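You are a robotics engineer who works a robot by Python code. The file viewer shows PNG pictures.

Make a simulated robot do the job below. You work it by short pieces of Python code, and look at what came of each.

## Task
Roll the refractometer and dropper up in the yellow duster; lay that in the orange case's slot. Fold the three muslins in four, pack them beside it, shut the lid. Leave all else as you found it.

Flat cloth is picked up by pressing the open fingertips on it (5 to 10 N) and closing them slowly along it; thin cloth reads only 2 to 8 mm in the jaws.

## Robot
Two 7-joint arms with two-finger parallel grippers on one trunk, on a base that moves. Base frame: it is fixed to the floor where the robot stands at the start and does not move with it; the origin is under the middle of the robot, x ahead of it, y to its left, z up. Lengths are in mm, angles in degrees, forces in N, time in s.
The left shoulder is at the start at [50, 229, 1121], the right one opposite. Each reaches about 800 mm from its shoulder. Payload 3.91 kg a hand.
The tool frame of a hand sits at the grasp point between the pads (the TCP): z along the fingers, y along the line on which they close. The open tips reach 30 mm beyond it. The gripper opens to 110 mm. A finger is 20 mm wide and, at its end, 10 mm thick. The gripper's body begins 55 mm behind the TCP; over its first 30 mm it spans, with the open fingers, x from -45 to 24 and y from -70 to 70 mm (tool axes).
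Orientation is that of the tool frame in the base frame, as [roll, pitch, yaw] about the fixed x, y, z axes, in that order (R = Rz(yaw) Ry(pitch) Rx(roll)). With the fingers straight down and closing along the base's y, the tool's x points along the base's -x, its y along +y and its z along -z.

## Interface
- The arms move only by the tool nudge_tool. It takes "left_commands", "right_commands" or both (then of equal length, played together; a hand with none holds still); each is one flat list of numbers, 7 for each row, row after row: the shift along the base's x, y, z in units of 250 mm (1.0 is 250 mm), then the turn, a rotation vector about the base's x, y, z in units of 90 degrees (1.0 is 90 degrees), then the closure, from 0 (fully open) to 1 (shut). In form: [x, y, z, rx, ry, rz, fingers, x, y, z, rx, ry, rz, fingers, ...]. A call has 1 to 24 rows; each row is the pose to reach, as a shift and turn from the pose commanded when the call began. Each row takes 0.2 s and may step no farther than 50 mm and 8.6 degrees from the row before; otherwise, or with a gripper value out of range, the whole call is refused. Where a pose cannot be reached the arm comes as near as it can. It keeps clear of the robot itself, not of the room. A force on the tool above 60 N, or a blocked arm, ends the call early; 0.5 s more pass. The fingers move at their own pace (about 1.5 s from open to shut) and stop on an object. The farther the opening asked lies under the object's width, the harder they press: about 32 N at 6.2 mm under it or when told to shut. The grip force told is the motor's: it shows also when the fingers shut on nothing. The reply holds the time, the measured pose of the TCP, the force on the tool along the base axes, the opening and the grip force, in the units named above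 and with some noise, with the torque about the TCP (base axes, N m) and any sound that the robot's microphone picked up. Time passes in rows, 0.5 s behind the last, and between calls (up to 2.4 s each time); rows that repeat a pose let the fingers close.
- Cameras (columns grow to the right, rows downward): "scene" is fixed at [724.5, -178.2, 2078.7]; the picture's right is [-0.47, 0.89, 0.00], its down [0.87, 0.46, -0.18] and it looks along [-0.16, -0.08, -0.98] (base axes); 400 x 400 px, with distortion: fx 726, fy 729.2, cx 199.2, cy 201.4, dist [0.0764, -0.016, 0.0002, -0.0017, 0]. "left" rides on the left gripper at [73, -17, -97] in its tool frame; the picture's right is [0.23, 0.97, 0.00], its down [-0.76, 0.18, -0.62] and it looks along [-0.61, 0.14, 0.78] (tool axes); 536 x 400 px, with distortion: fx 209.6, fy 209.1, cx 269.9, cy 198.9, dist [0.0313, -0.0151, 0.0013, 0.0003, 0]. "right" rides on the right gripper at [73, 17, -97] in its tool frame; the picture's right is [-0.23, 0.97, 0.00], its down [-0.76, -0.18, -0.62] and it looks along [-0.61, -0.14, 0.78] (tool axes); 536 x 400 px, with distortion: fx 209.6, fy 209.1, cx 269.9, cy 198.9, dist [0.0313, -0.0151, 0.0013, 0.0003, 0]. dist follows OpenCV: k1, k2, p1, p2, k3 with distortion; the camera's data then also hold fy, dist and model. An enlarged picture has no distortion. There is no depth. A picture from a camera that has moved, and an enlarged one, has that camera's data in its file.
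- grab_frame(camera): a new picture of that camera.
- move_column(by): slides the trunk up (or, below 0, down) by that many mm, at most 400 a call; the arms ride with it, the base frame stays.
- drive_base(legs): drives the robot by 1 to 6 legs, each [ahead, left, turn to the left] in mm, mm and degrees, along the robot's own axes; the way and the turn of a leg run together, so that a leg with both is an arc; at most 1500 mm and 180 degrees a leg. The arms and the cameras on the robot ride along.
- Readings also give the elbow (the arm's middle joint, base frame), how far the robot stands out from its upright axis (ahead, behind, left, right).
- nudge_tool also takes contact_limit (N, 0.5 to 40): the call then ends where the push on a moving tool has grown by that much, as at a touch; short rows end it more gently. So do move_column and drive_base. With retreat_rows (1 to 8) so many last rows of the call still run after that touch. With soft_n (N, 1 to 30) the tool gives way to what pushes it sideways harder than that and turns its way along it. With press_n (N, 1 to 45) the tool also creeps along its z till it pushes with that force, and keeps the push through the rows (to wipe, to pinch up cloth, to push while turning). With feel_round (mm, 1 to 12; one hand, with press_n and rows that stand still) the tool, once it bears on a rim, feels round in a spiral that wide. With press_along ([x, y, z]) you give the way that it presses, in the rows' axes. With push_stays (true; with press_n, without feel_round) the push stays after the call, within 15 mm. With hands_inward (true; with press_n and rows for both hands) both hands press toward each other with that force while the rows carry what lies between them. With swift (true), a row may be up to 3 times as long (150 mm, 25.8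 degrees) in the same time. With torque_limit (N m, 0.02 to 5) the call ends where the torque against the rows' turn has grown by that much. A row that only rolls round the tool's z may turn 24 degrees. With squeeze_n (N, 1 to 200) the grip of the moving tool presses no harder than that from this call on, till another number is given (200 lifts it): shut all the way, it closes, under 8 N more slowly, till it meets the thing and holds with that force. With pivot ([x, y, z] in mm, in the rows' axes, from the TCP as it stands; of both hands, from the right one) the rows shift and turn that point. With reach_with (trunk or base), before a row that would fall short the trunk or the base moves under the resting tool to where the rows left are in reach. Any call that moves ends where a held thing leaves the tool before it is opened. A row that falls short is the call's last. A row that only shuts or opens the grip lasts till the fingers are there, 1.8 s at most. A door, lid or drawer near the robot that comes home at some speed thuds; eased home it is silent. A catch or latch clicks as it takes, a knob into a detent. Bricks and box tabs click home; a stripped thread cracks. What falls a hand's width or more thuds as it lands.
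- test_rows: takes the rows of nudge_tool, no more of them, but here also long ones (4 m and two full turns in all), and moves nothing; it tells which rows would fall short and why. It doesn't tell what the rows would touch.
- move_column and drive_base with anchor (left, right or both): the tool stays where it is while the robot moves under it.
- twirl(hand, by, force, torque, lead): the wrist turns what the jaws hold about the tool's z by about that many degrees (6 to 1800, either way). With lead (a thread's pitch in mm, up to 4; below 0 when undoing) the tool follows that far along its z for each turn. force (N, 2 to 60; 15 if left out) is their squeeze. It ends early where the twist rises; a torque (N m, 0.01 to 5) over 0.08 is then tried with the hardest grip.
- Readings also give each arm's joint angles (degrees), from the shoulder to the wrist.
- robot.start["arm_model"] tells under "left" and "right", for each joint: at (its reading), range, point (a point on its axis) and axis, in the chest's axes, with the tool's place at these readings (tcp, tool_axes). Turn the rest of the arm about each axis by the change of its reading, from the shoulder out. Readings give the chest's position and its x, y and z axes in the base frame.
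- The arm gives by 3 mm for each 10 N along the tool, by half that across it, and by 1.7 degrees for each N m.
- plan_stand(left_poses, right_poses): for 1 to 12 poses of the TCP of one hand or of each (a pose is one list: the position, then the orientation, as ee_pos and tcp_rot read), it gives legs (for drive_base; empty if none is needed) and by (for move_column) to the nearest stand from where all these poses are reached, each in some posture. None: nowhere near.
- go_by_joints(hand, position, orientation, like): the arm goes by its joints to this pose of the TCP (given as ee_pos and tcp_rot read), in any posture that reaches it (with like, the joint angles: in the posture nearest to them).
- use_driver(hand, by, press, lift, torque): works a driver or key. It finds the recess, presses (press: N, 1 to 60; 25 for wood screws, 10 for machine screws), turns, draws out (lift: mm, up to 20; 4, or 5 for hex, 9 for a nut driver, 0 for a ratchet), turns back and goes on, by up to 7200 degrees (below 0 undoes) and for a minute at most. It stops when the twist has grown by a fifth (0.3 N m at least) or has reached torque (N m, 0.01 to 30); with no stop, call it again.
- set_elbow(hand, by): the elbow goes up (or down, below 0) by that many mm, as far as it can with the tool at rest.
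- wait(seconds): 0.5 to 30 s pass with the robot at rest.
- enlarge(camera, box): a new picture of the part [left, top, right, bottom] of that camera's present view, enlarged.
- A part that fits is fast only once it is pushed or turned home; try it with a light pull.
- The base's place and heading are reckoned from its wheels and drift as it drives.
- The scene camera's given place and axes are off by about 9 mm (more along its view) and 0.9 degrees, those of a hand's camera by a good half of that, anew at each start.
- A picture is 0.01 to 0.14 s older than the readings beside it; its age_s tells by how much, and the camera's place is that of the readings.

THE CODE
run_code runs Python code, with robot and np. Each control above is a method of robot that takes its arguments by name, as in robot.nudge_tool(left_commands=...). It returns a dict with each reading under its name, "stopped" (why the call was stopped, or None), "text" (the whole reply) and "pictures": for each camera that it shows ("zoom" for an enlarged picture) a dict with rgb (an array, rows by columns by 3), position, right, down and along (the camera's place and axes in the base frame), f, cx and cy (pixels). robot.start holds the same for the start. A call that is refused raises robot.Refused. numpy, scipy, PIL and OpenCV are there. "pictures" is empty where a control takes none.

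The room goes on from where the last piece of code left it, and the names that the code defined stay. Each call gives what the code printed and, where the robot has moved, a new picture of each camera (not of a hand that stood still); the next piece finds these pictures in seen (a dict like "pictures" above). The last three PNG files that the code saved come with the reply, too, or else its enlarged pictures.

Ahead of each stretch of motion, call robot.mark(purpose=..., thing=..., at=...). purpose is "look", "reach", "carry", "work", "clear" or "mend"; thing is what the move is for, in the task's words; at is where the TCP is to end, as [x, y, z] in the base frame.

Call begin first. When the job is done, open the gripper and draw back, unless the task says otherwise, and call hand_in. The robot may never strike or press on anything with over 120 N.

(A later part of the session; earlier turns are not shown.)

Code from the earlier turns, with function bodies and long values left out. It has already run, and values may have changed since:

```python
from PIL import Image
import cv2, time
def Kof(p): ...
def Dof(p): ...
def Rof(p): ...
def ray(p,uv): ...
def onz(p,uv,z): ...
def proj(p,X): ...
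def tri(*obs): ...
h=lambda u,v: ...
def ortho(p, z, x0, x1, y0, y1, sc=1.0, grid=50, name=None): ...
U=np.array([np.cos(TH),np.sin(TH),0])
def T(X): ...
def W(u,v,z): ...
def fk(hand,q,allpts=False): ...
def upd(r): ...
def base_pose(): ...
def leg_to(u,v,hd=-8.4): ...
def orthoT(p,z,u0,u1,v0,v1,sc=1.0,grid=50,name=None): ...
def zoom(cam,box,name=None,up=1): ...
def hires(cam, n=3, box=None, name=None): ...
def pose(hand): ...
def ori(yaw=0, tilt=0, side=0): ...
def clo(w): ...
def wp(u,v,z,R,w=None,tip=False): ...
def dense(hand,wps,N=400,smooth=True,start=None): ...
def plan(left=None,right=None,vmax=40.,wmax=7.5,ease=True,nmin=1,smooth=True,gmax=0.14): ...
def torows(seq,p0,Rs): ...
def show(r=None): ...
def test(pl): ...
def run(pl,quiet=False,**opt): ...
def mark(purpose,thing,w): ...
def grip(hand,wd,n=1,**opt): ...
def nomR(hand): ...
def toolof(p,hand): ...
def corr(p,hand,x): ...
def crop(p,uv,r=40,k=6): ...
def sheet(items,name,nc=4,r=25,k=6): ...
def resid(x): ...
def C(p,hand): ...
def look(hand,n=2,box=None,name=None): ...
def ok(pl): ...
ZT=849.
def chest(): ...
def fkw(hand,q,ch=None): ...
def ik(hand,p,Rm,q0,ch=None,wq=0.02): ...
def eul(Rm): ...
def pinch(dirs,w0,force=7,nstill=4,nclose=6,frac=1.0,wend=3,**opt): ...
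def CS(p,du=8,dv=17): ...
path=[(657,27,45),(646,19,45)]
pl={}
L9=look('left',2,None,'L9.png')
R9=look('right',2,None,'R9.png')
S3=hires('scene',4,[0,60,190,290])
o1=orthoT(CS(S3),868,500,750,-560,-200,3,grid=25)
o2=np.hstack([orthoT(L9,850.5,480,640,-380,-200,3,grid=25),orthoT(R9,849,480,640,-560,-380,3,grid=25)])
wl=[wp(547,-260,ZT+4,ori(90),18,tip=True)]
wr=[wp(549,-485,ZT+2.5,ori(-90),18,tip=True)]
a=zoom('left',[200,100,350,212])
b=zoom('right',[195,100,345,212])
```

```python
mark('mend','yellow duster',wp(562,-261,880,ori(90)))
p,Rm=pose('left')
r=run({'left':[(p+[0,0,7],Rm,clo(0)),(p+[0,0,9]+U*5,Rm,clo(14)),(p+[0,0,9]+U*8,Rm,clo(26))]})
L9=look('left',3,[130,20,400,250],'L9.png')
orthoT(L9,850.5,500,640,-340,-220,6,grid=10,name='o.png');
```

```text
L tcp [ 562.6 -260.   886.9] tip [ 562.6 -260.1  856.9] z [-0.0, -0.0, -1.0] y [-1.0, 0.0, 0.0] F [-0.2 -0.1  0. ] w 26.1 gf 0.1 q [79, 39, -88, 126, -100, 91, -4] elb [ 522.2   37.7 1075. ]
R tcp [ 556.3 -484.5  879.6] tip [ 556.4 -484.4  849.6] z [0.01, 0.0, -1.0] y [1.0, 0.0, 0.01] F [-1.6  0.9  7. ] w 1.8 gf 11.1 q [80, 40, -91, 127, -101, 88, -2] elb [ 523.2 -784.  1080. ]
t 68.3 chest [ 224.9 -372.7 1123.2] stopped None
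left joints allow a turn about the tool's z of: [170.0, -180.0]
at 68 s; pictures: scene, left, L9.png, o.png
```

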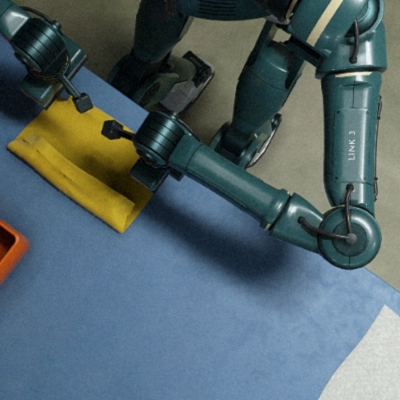

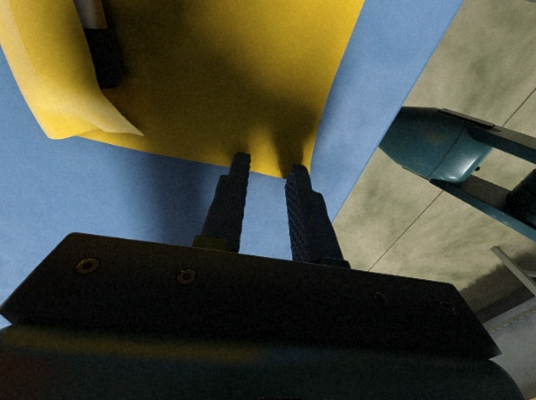

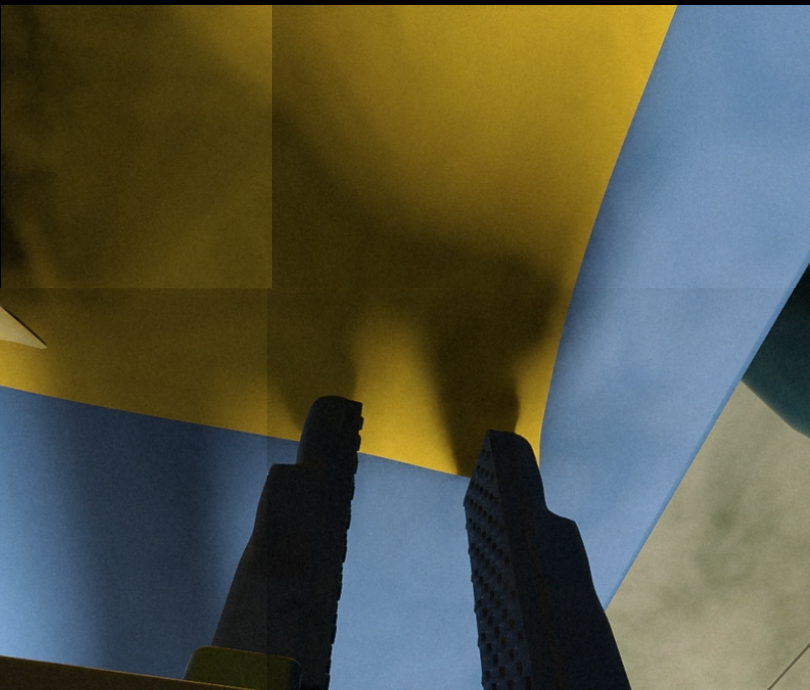

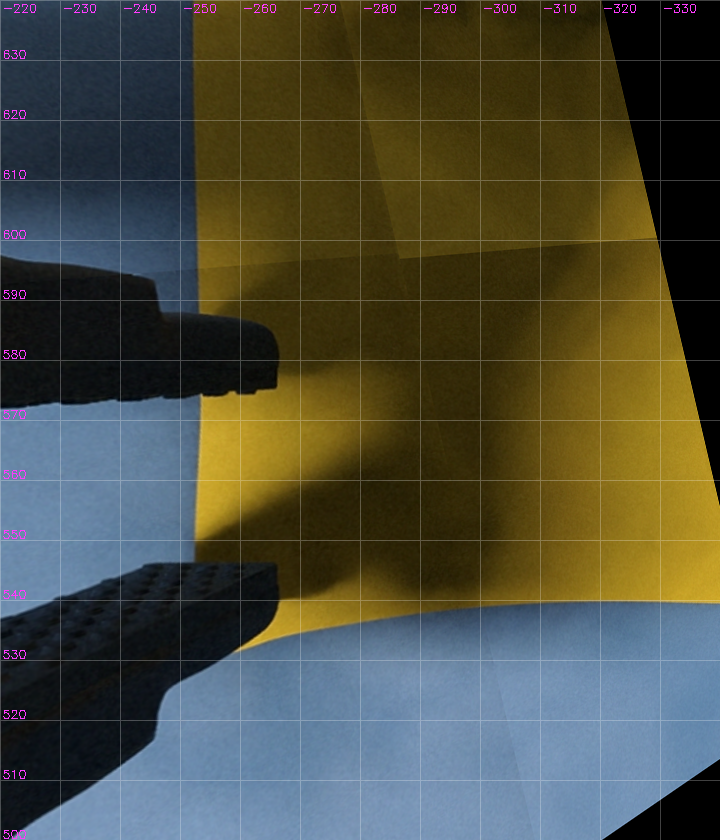

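```python
def pinch(dirs,w0,force=9,nstill=2,frac=1.0,**opt):
    pl={}
    n=max(2,int((w0-8)//7)); ws=list(np.linspace(w0,11,n+1)[1:])+[0]
    for hd,d in dirs.items():
        p,Rm=pose(hd); d=np.array(d,float)
        rows=[(p,Rm,clo(w0))]*nstill
        for wd in ws: rows.append((p+d*frac*(w0-max(wd,3))/2,Rm,clo(wd)))
        rows+=[rows[-1]]; pl[hd]=rows
    return run(pl,press_n=force,**opt)
r=run(plan(left=[wp(553,-264,ZT+4,ori(90),26,tip=True)],vmax=10),quiet=True)
r=pinch({'left':U},26)
a=zoom('left',[200,100,350,212],'a.png',1.5)
```

```text
L tcp [ 563.7 -264.3  880.6] tip [ 563.6 -264.4  850.6] z [-0.0, -0.0, -1.0] y [-1.0, 0.0, 0.0] F [-1.4 -1.1  6.6] w 2.1 gf 12.2 q [78, 38, -88, 125, -101, 90, -4] elb [ 523.6   33.7 1071. ]
R tcp [ 556.1 -484.6  879.6] tip [ 556.3 -484.4  849.6] z [0.01, 0.01, -1.0] y [1.0, 0.0, 0.01] F [-1.3  1.   7.9] w 1.8 gf 11.4 q [80, 40, -91, 127, -101, 88, -3] elb [ 523.  -783.9 1079. ]
t 70.6 chest [ 224.4 -372.8 1123.2] stopped None
left joints allow a turn about the tool's z of: [170.0, -180.0]
at 71 s; pictures: scene, left, a.png
```

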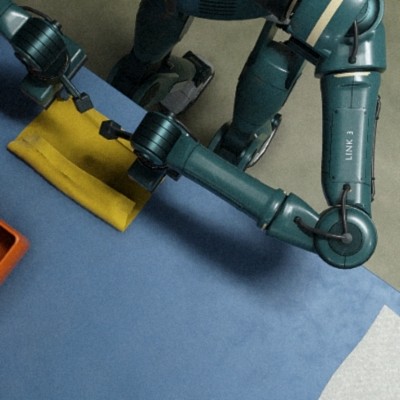

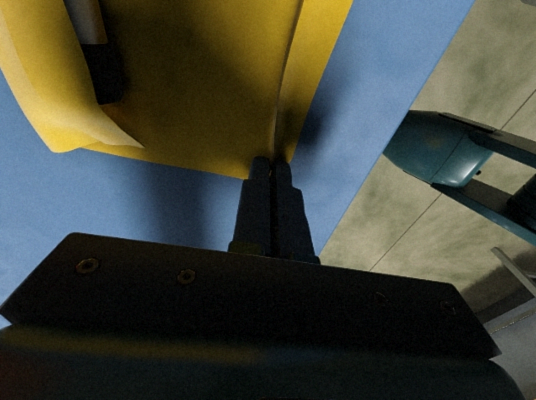

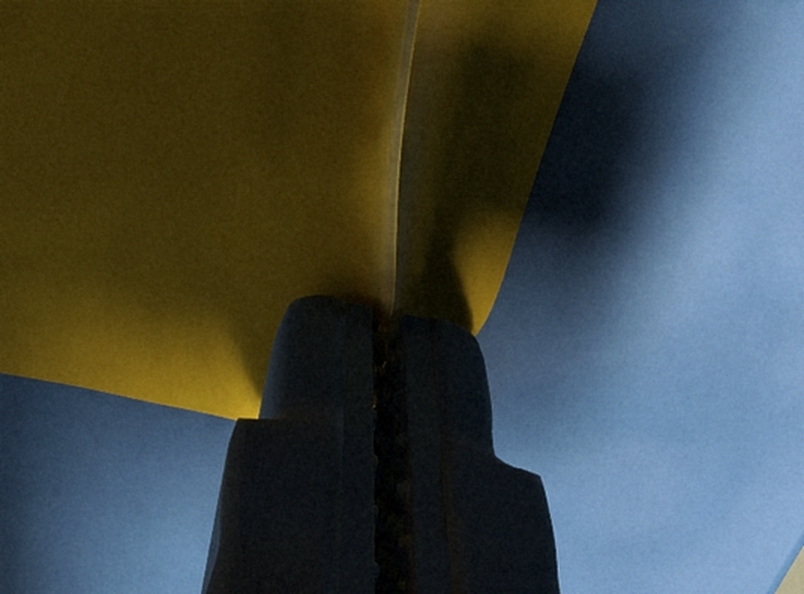

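```python
def invol(L,c=(668,17),r=17.5,phis=(15,45,90,135,178,205),slack=3):
    o=[]
    for ph in phis:
        f=np.radians(ph); rem=L-r*f-slack
        o.append((c[0]-r*np.sin(f)-rem*np.cos(f),c[1]-r*np.cos(f)+rem*np.sin(f)))
    return o
pL=invol(104); pR=invol(111); print(np.array(pL),np.array(pR))
pL[-1]=(709,14); pR[-1]=(715,12)
tl=[0,0,-2,-6,-10,-10]
dz=3.8
wl=[wp(u,-264.5,ZT+z+dz,ori(90,t),0,tip=True) for (u,z),t in zip(pL,tl)]
wr=[wp(u,-483.5,ZT-1+z+dz,ori(-90,t),0,tip=True) for (u,z),t in zip(pR,tl)]
mark('work','yellow duster',wl[-1])
r=run(ok(plan(left=wl,right=wr,vmax=22)))
L9=look('left',2,None,'L9.png'); R9=look('right',2,None,'R9.png'); S3=hires('scene',4,[0,60,190,290])
orthoT(CS(S3),868,560,820,-560,-200,3,grid=25,name='o.png');
```

```text
[[570.3  25.1]
 [593.9  66.3]
 [650.5  90.5]
 [697.9  71.6]
 [714.   36.1]
 [710.2  16.6]] [[563.6  26.9]
 [589.   71.3]
 [650.5  97.5]
 [702.8  76.6]
 [721.   36.4]
 [716.5  13.7]]
L tcp [ 714.7 -264.3  892.9] tip [ 709.6 -264.1  863.3] z [-0.17, 0.01, -0.99] y [-0.99, 0.0, 0.17] F [-0.6 -0.9  0.2] w 2.1 gf 12.0 q [81, 25, -84, 81, -90, 96, -34] elb [ 560.2  -29.5 1080.8]
R tcp [ 720.3 -483.5  889.9] tip [ 715.  -483.6  860.4] z [-0.18, -0.0, -0.98] y [0.98, -0.0, -0.18] F [-0.5  1.6  0.2] w 1.8 gf 11.0 q [82, 25, -86, 80, -89, 95, -35] elb [ 562.3 -714.4 1085.1]
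t 73.8 chest [ 225.3 -372.5 1123.2] stopped None
left joints allow a turn about the tool's z of: [130.0, -200.0]
right joints allow a turn about the tool's z of: [210.0, -130.0]
at 75 s; pictures: scene, right, left, L9.png, R9.png, o.png
```

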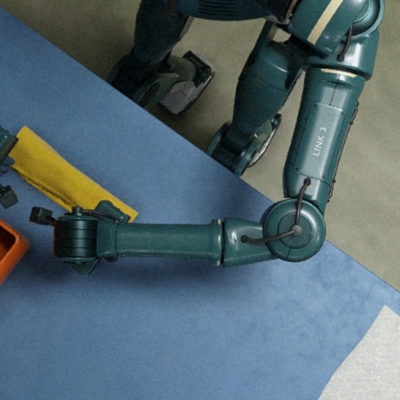

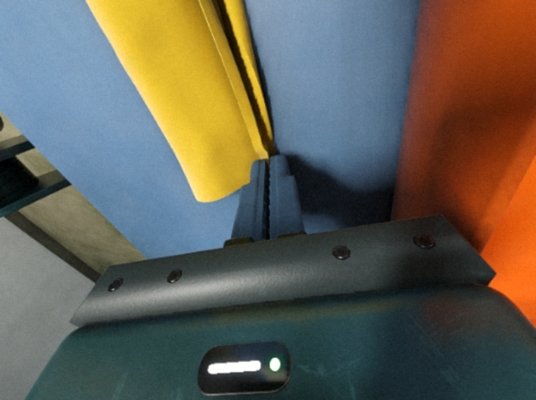

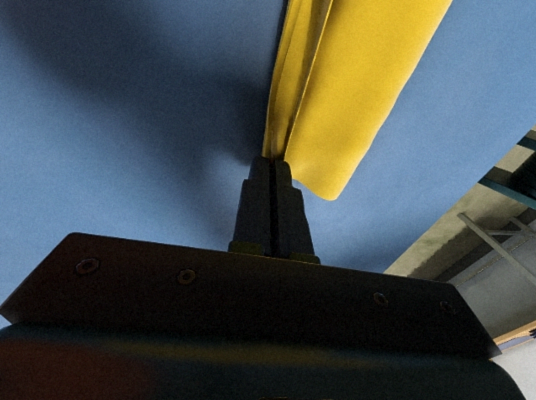

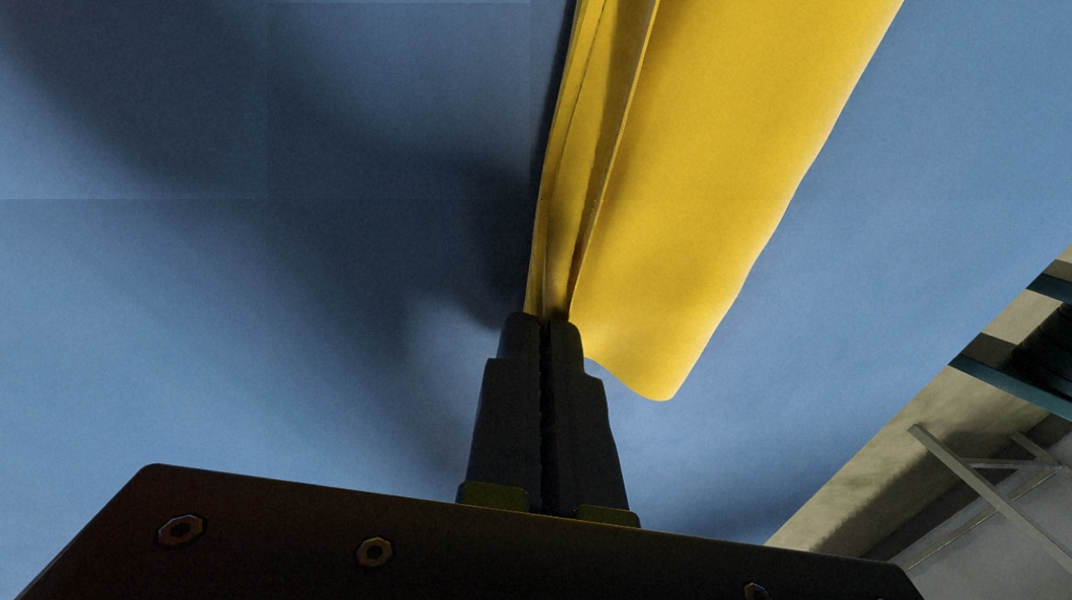

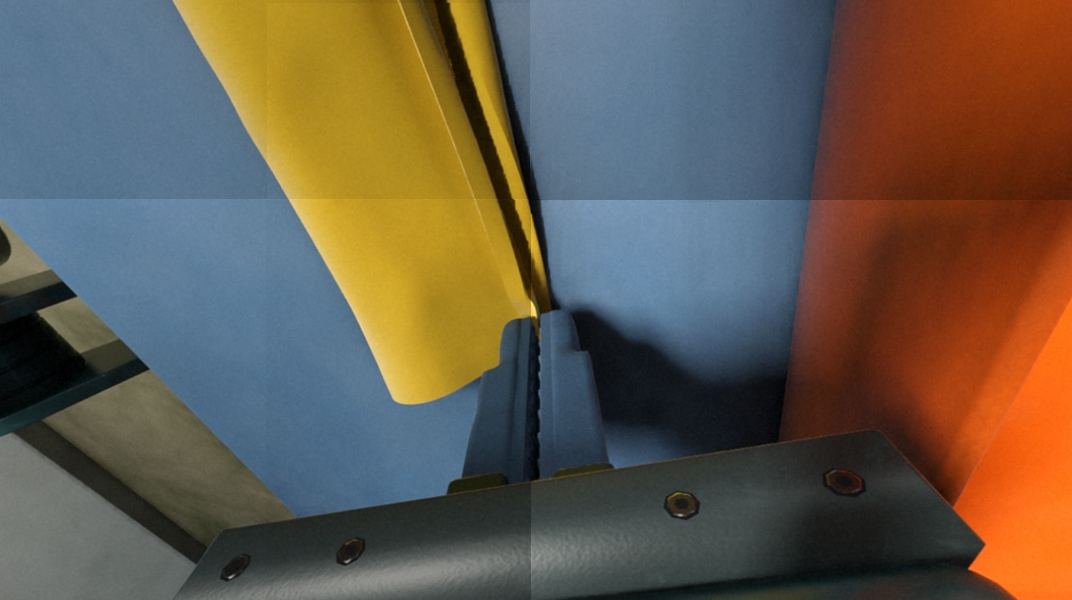

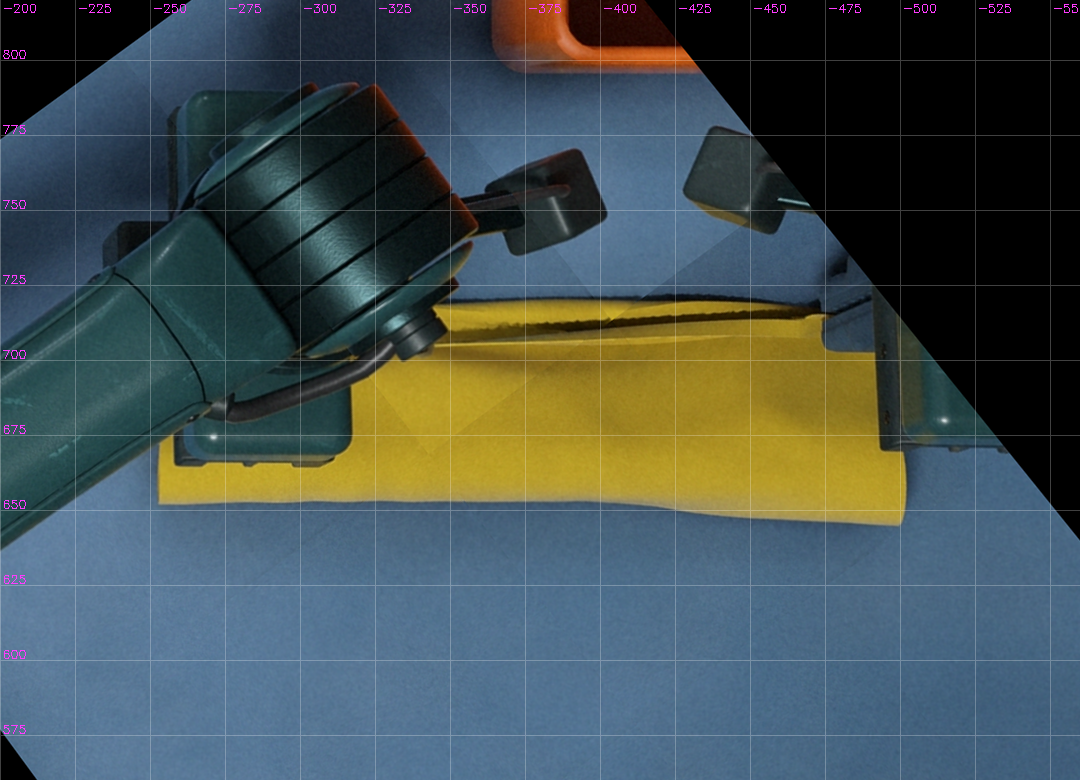

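```python
def yellow(p):
    hsv=cv2.cvtColor(cv2.GaussianBlur(p['rgb'],(0,0),1),cv2.COLOR_RGB2HSV); return ((hsv[...,0]>17)&(hsv[...,0]<33)&(hsv[...,1]>110))
for p,rows,side in((L9,(10,80,160,240,330),1),(R9,(10,80,160,240,330),-1)):
    m=yellow(p)
    for y in rows:
        xs=np.where(m[y])[0]; xs=xs[(xs>150)&(xs<930)]
        out=[]
        for x in((xs.max(),xs.min()) if side>0 else (xs.min(),xs.max())):
            out.append([T(onz(p,(x,y),ZT+z))[:2].round().tolist() for z in(0,15,30)])
        print(y,out)
    print(T(p['position']))
a=zoom('left',[240,0,440,150]); b=zoom('right',[100,0,300,150])
Image.fromarray(np.hstack([a['rgb'],b['rgb']])).resize((1608,594)).save('a.png')
```

```text
10 [[[634.0, -366.0], [647.0, -362.0], [660.0, -359.0]], [[716.0, -346.0], [719.0, -345.0], [723.0, -344.0]]]
80 [[[635.0, -351.0], [647.0, -349.0], [660.0, -348.0]], [[716.0, -333.0], [719.0, -333.0], [723.0, -334.0]]]
160 [[[634.0, -331.0], [647.0, -331.0], [660.0, -332.0]], [[716.0, -314.0], [720.0, -317.0], [723.0, -320.0]]]
240 [[[634.0, -306.0], [647.0, -309.0], [660.0, -313.0]], [[714.0, -292.0], [718.0, -297.0], [721.0, -302.0]]]
330 [[[636.0, -269.0], [649.0, -277.0], [661.0, -284.0]], [[705.0, -260.0], [709.0, -269.0], [714.0, -278.0]]]
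[ 744.9 -336.7  978.9]
10 [[[636.0, -374.0], [649.0, -378.0], [662.0, -382.0]], [[720.0, -395.0], [724.0, -397.0], [728.0, -398.0]]]
80 [[[637.0, -390.0], [650.0, -392.0], [663.0, -394.0]], [[719.0, -409.0], [723.0, -409.0], [727.0, -409.0]]]
160 [[[637.0, -411.0], [650.0, -411.0], [662.0, -411.0]], [[719.0, -429.0], [723.0, -426.0], [727.0, -424.0]]]
240 [[[637.0, -438.0], [650.0, -435.0], [663.0, -432.0]], [[720.0, -453.0], [723.0, -448.0], [727.0, -443.0]]]
330 [[[637.0, -476.0], [650.0, -469.0], [663.0, -462.0]], [[710.0, -486.0], [715.0, -478.0], [720.0, -469.0]]]
[ 755.2 -408.8  986.7]
at 75 s; pictures: a.png
```

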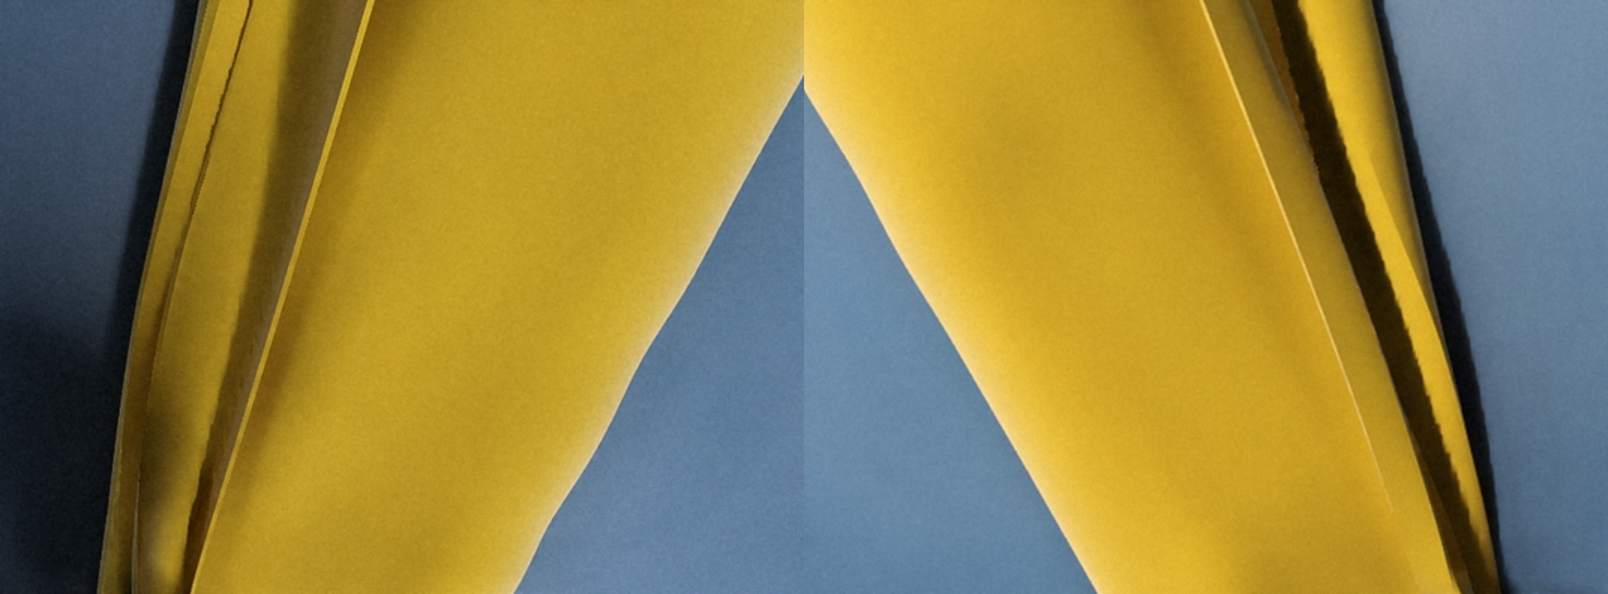

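```python
wl=[wp(707,-264.5,ZT+45,ori(90,-8),0,tip=True),wp(682,-264.5,ZT+81,ori(90,-5),0,tip=True)]
wr=[wp(713,-483.5,ZT+45,ori(-90,-8),0,tip=True),wp(686,-483.5,ZT+86,ori(-90,-5),0,tip=True)]
mark('mend','yellow duster',wl[-1])
r=run(ok(plan(left=wl,right=wr,vmax=20)))
L9=look('left',2,None,'L9.png'); R9=look('right',2,None,'R9.png'); S3=hires('scene',4,[0,60,190,290])
orthoT(CS(S3),868,560,820,-560,-200,3,grid=25,name='o.png');
```

```text
L tcp [ 684.9 -264.2  959.8] tip [ 682.3 -264.2  929.9] z [-0.09, 0.0, -1.0] y [-1.0, 0.0, 0.09] F [-0.3 -0.7  0.2] w 2.1 gf 12.3 q [87, 30, -81, 94, -88, 100, -25] elb [ 552.9   -6.3 1110. ]
R tcp [ 688.9 -484.4  964.5] tip [ 686.3 -484.3  934.6] z [-0.09, 0.0, -1.0] y [1.0, -0.01, -0.09] F [-0.4  1.1 -0.3] w 1.8 gf 11.2 q [88, 31, -82, 94, -86, 99, -26] elb [ 553.2 -741.  1118.1]
t 76.6 chest [ 225.4 -372.5 1123.2] stopped None
left joints allow a turn about the tool's z of: [140.0, -200.0]
right joints allow a turn about the tool's z of: [200.0, -140.0]
at 77 s; pictures: scene, right, left, L9.png, R9.png, o.png
```

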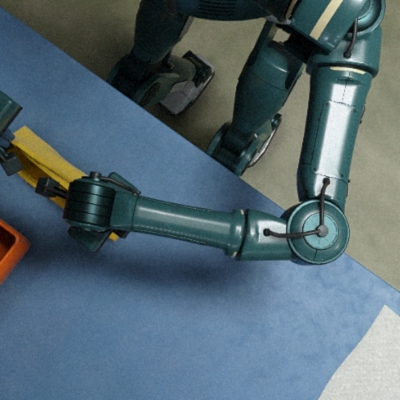

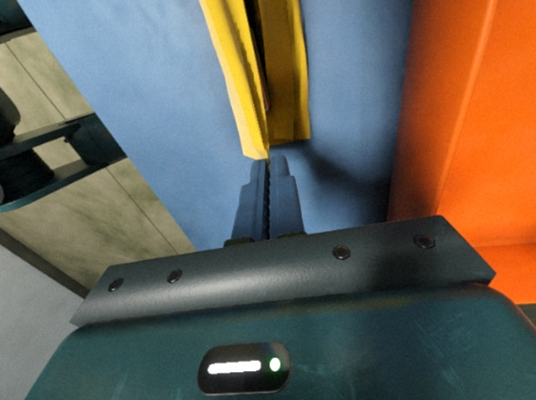

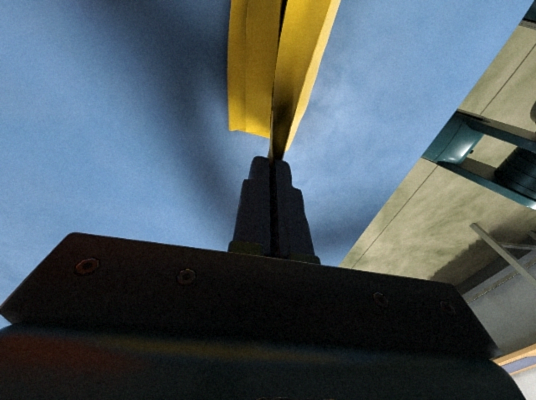

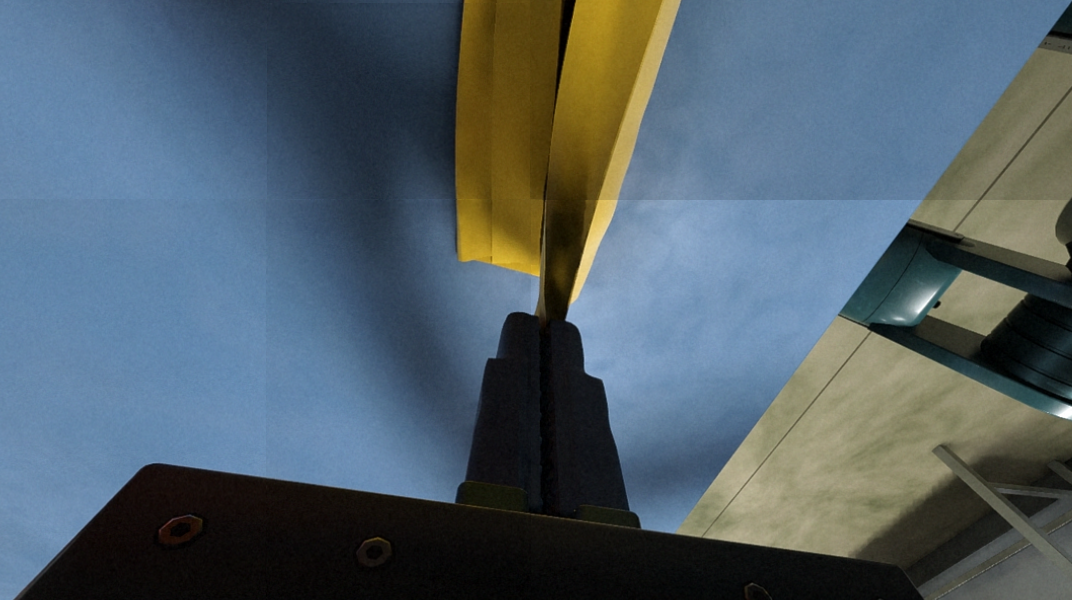

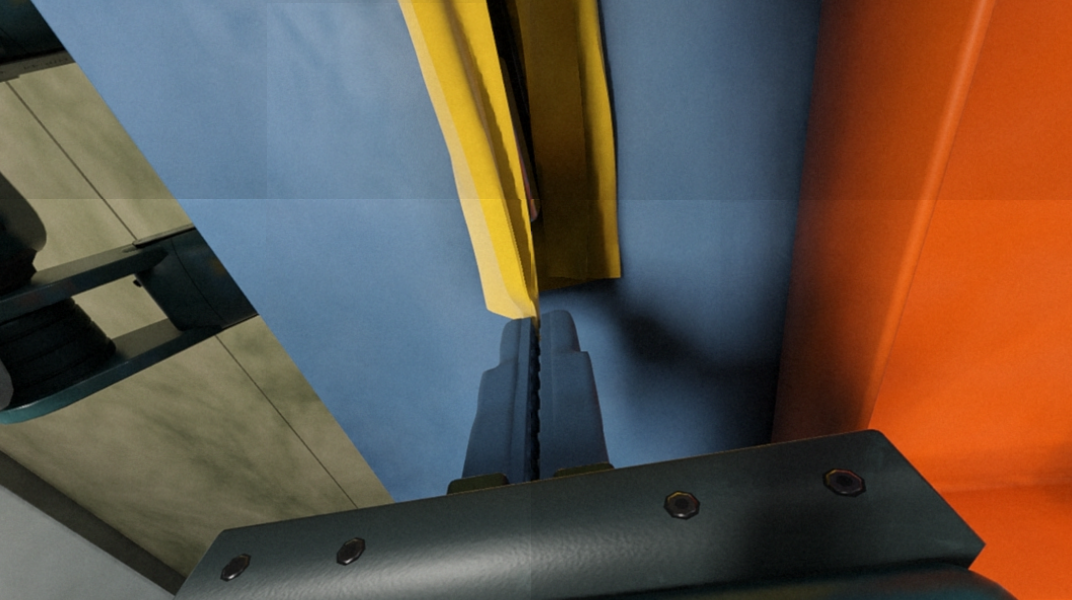

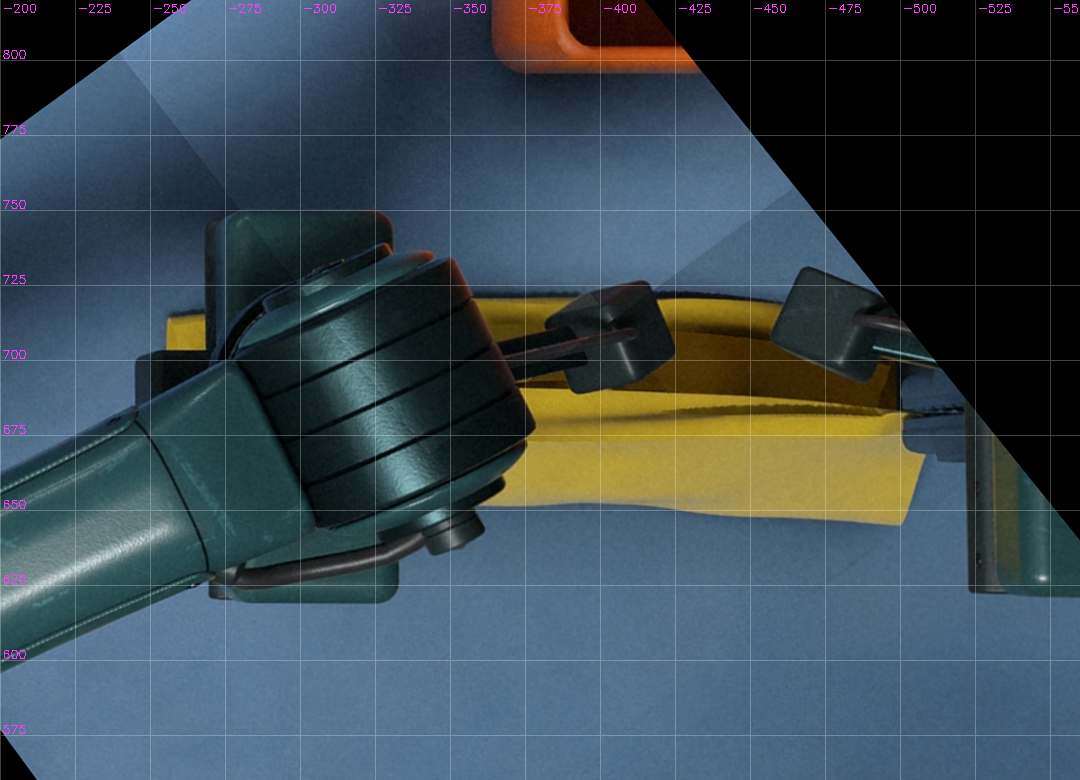

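```python
def br(im,g=0.55): return (255*(im/255.)**g).astype(np.uint8)
a=C(zoom('right',[215,0,325,82]),'right'); b=C(zoom('right',[215,75,325,157]),'right'); c=C(zoom('left',[215,0,325,82]),'left'); d=C(zoom('left',[215,75,325,157]),'left')
Image.fromarray(br(np.vstack([np.hstack([c['rgb'],a['rgb']]),np.hstack([d['rgb'],b['rgb']])]))).resize((1608,1188)).save('a.png')
```

```text
at 77 s; pictures: a.png
```

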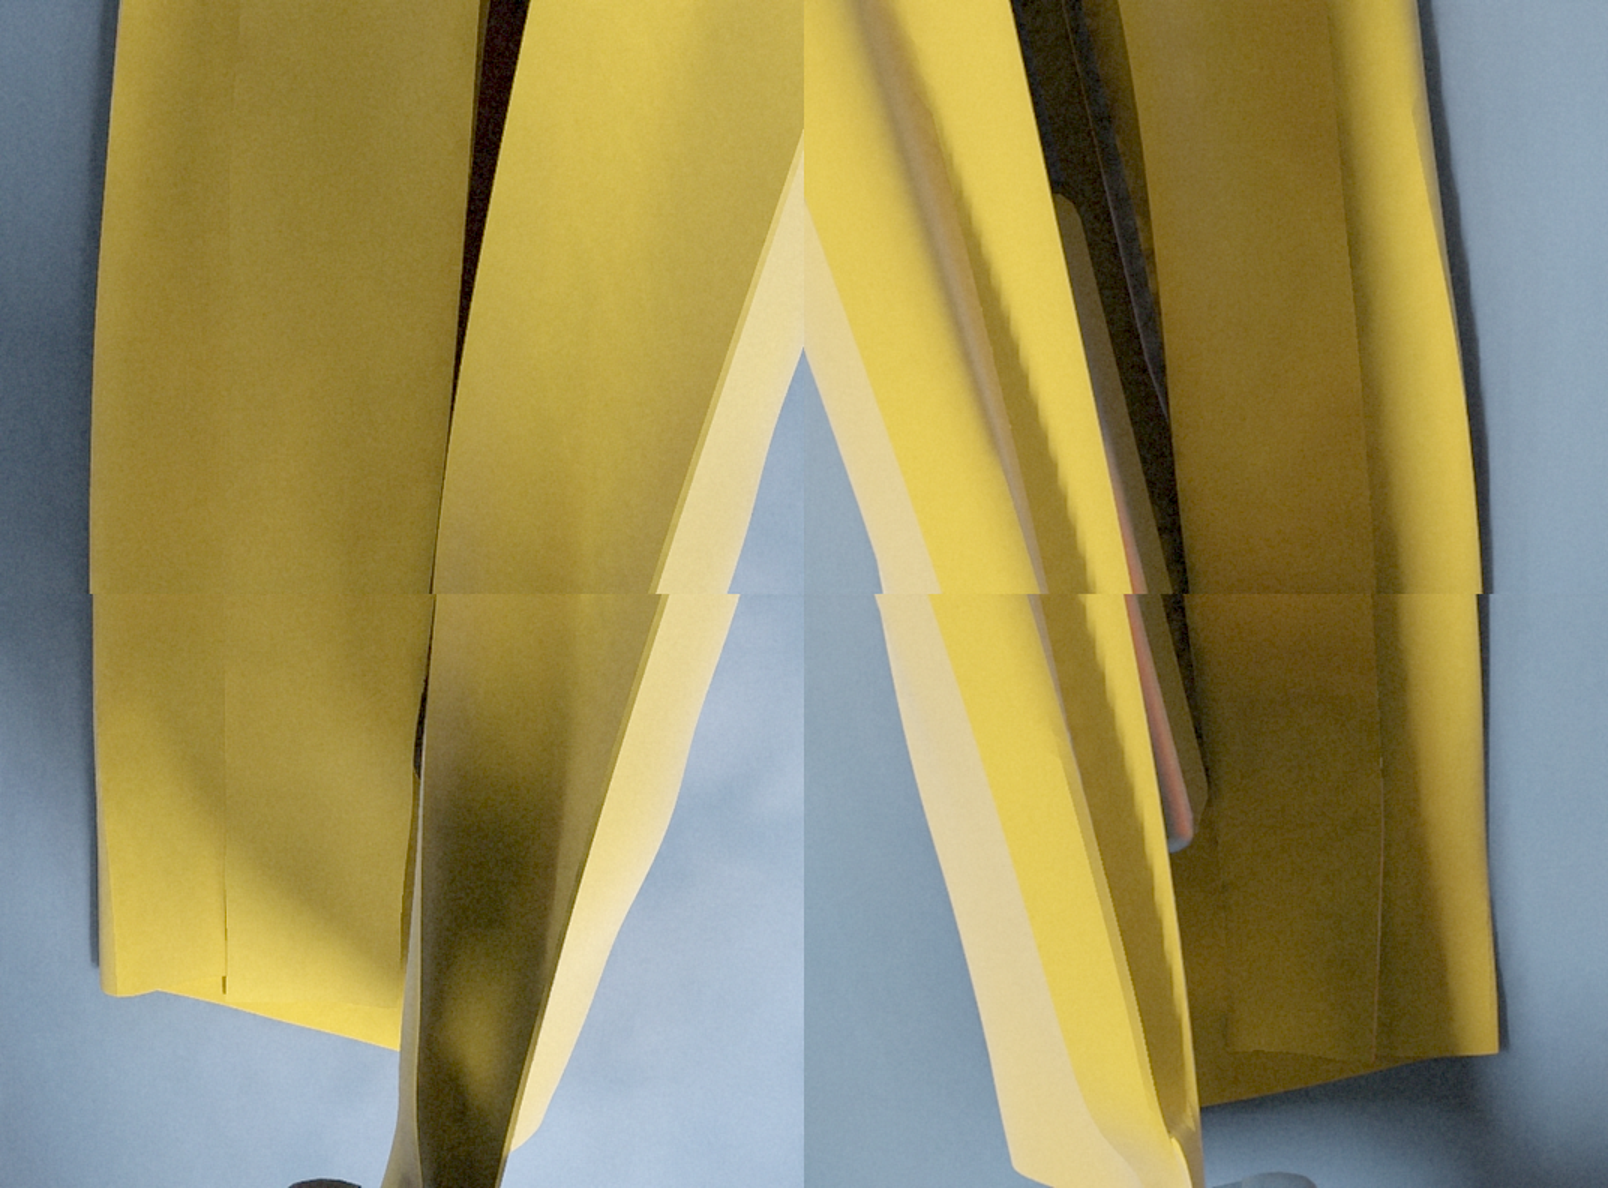

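```python
wl=[wp(684,-264.5,ZT+94,ori(90,-4),0,tip=True),wp(694,-264.5,ZT+114,ori(90,-3),0,tip=True)]
wr=[wp(687,-483.5,ZT+99,ori(-90,-4),0,tip=True),wp(696,-483.5,ZT+121,ori(-90,-3),0,tip=True)]
mark('work','yellow duster',wl[-1])
r=run(ok(plan(left=wl,right=wr,vmax=7)))
def peek():
    a=C(zoom('right',[200,0,340,105]),'right'); b=C(zoom('right',[200,85,340,190]),'right'); c=C(zoom('left',[200,0,340,105]),'left'); d=C(zoom('left',[200,85,340,190]),'left')
    Image.fromarray(br(np.vstack([np.hstack([c['rgb'],a['rgb']]),np.hstack([d['rgb'],b['rgb']])]))).resize((1340,990)).save('a.png'); return a,b,c,d
L9=look('left',3,[150,0,400,200]); R9=look('right',3,[140,0,390,200]); S3=hires('scene',4,[0,60,190,290])
o1=orthoT(CS(S3),868,620,770,-560,-200,3,grid=25)
o2=br(np.hstack([orthoT(L9,864,620,770,-380,-200,3,grid=25),orthoT(R9,863,620,770,-560,-380,3,grid=25)]))
Image.fromarray(np.vstack([o1,o2])).save('o.png'); peek();
```

```text
L tcp [ 695.6 -265.5  993.6] tip [ 693.9 -265.5  963.6] z [-0.05, 0.0, -1.0] y [-1.0, -0.0, 0.05] F [-0.3 -0.2 -0.2] w 2.1 gf 12.6 q [90, 29, -79, 92, -87, 102, -26] elb [ 555.6  -12.1 1126.1]
R tcp [ 697.3 -483.  1000.2] tip [ 695.9 -483.1  970.2] z [-0.05, -0.0, -1.0] y [1.0, 0.0, -0.05] F [-0.4  0.5 -0.2] w 1.8 gf 11.4 q [93, 30, -82, 92, -84, 101, -27] elb [ 554.5 -737.  1140. ]
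t 78.5 chest [ 225.3 -372.8 1122.2] stopped None
left joints allow a turn about the tool's z of: [140.0, -200.0]
right joints allow a turn about the tool's z of: [200.0, -140.0]
at 79 s; pictures: scene, right, left, o.png, a.png
```

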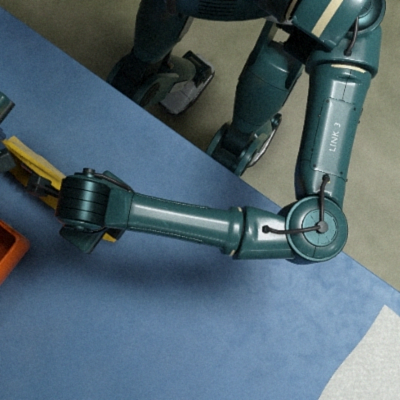

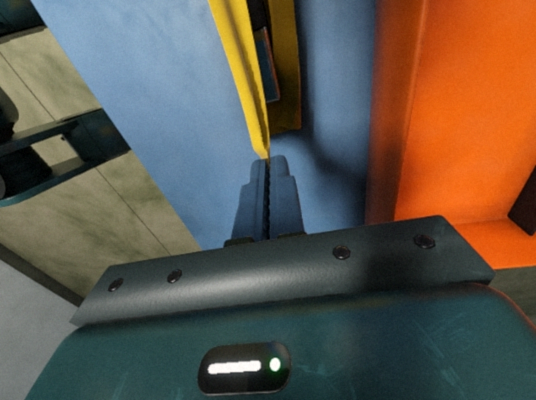

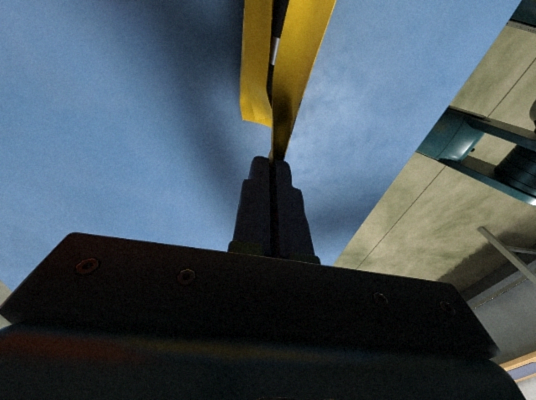

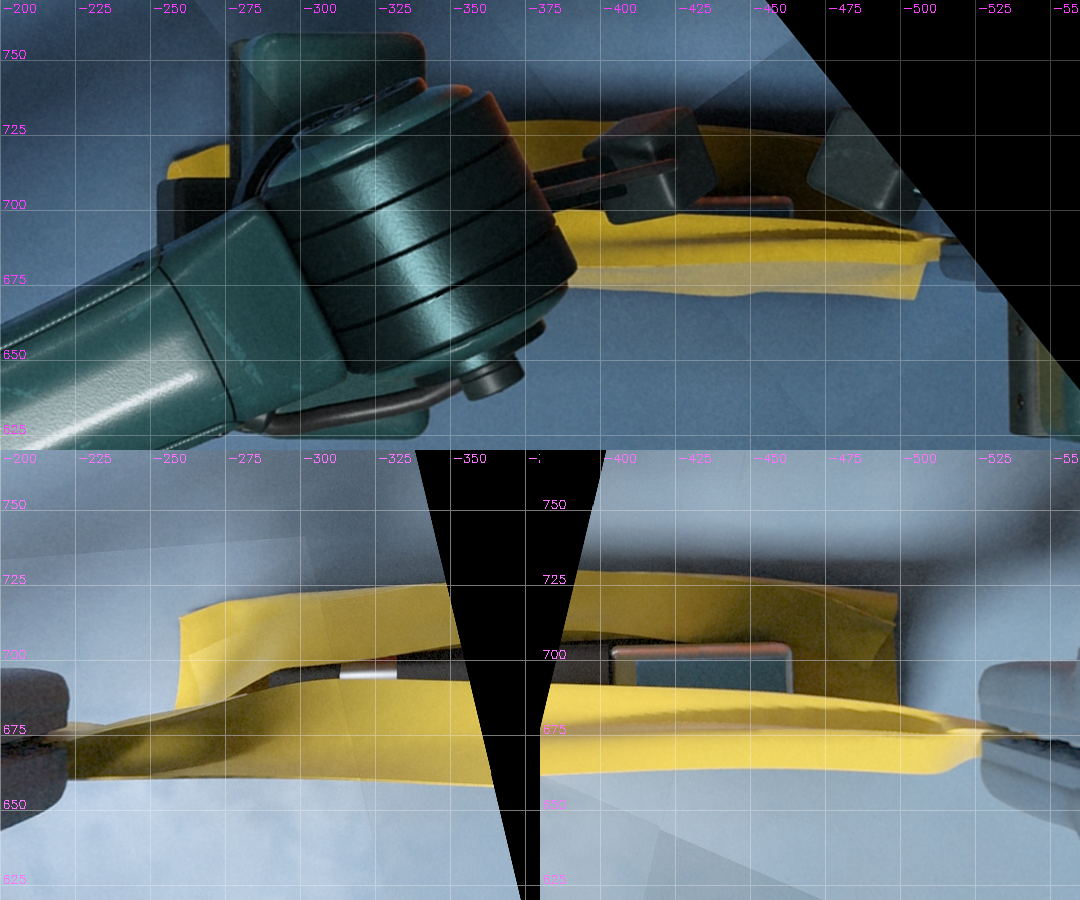

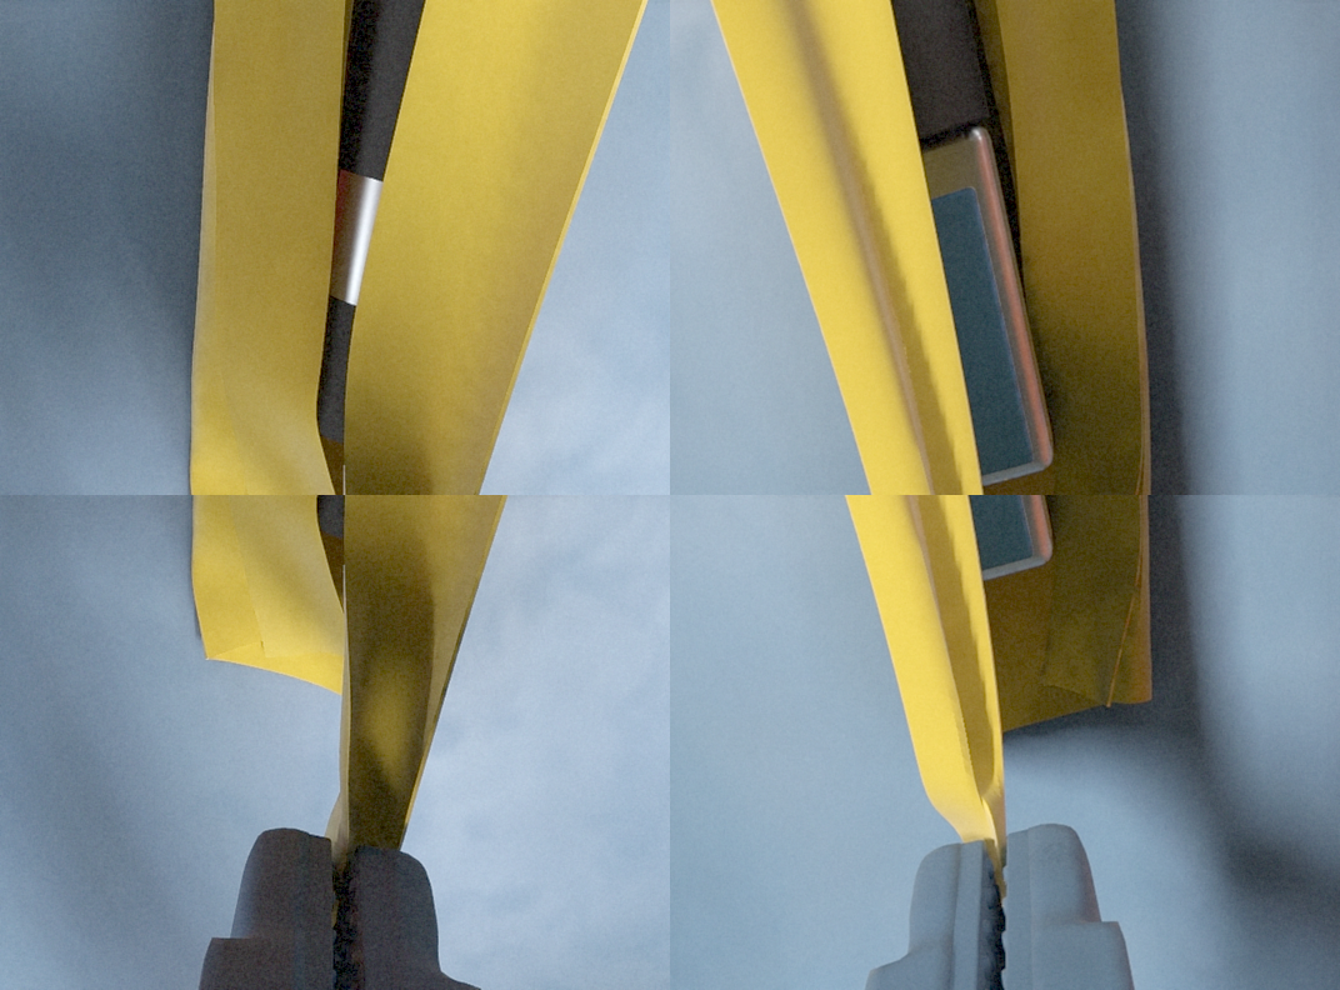

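```python
pL=invol(126,c=(690,16.5),r=17,phis=(135,165),slack=1); pR=invol(133,c=(690,16.5),r=17,phis=(135,165),slack=1); print(pL,pR)
pL+=[(757,22),(752,5)]; pR+=[(761,24),(757,5)]
wl=[wp(u,-265,ZT+z,ori(90,0),0,tip=True) for (u,z) in pL]
wr=[wp(u,-483.5,ZT-0.5+z,ori(-90,0),0,tip=True) for (u,z) in pR]
mark('work','yellow duster',wl[-1])
r=run(ok(plan(left=wl,right=wr,vmax=18)))
L9=look('left',2,None,'L9.png'); R9=look('right',2,None,'R9.png'); S3=hires('scene',4,[0,60,190,290])
orthoT(CS(S3),862,620,820,-560,-200,3,grid=25,name='o.png');
```

```text
[(np.float64(738.0441536373876), np.float64(88.58578419773016)), (np.float64(759.0524707927818), np.float64(52.60224885127101))] [(np.float64(742.9939011056933), np.float64(93.535531666036)), (np.float64(765.8139515768053), np.float64(54.41398216698866))]
L tcp [ 752.3 -264.8  884.7] tip [ 752.3 -265.   854.7] z [-0.0, -0.01, -1.0] y [-1.0, 0.0, 0.0] F [ 0.2 -1.7  2.6] w 2.1 gf 12.6 q [81, 25, -85, 79, -98, 90, -36] elb [ 560.8  -32.4 1079. ]
R tcp [ 756.8 -483.7  883.5] tip [ 756.6 -483.6  853.5] z [-0.01, 0.0, -1.0] y [1.0, 0.01, -0.01] F [-0.3  1.4  0.4] w 1.8 gf 11.3 q [83, 25, -88, 78, -96, 88, -37] elb [ 564.3 -713.3 1087. ]
t 81.2 chest [ 225.1 -372.8 1122.3] stopped None
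left joints allow a turn about the tool's z of: [130.0, -210.0]
right joints allow a turn about the tool's z of: [210.0, -130.0]
at 81 s; pictures: scene, right, left, L9.png, R9.png, o.png
```

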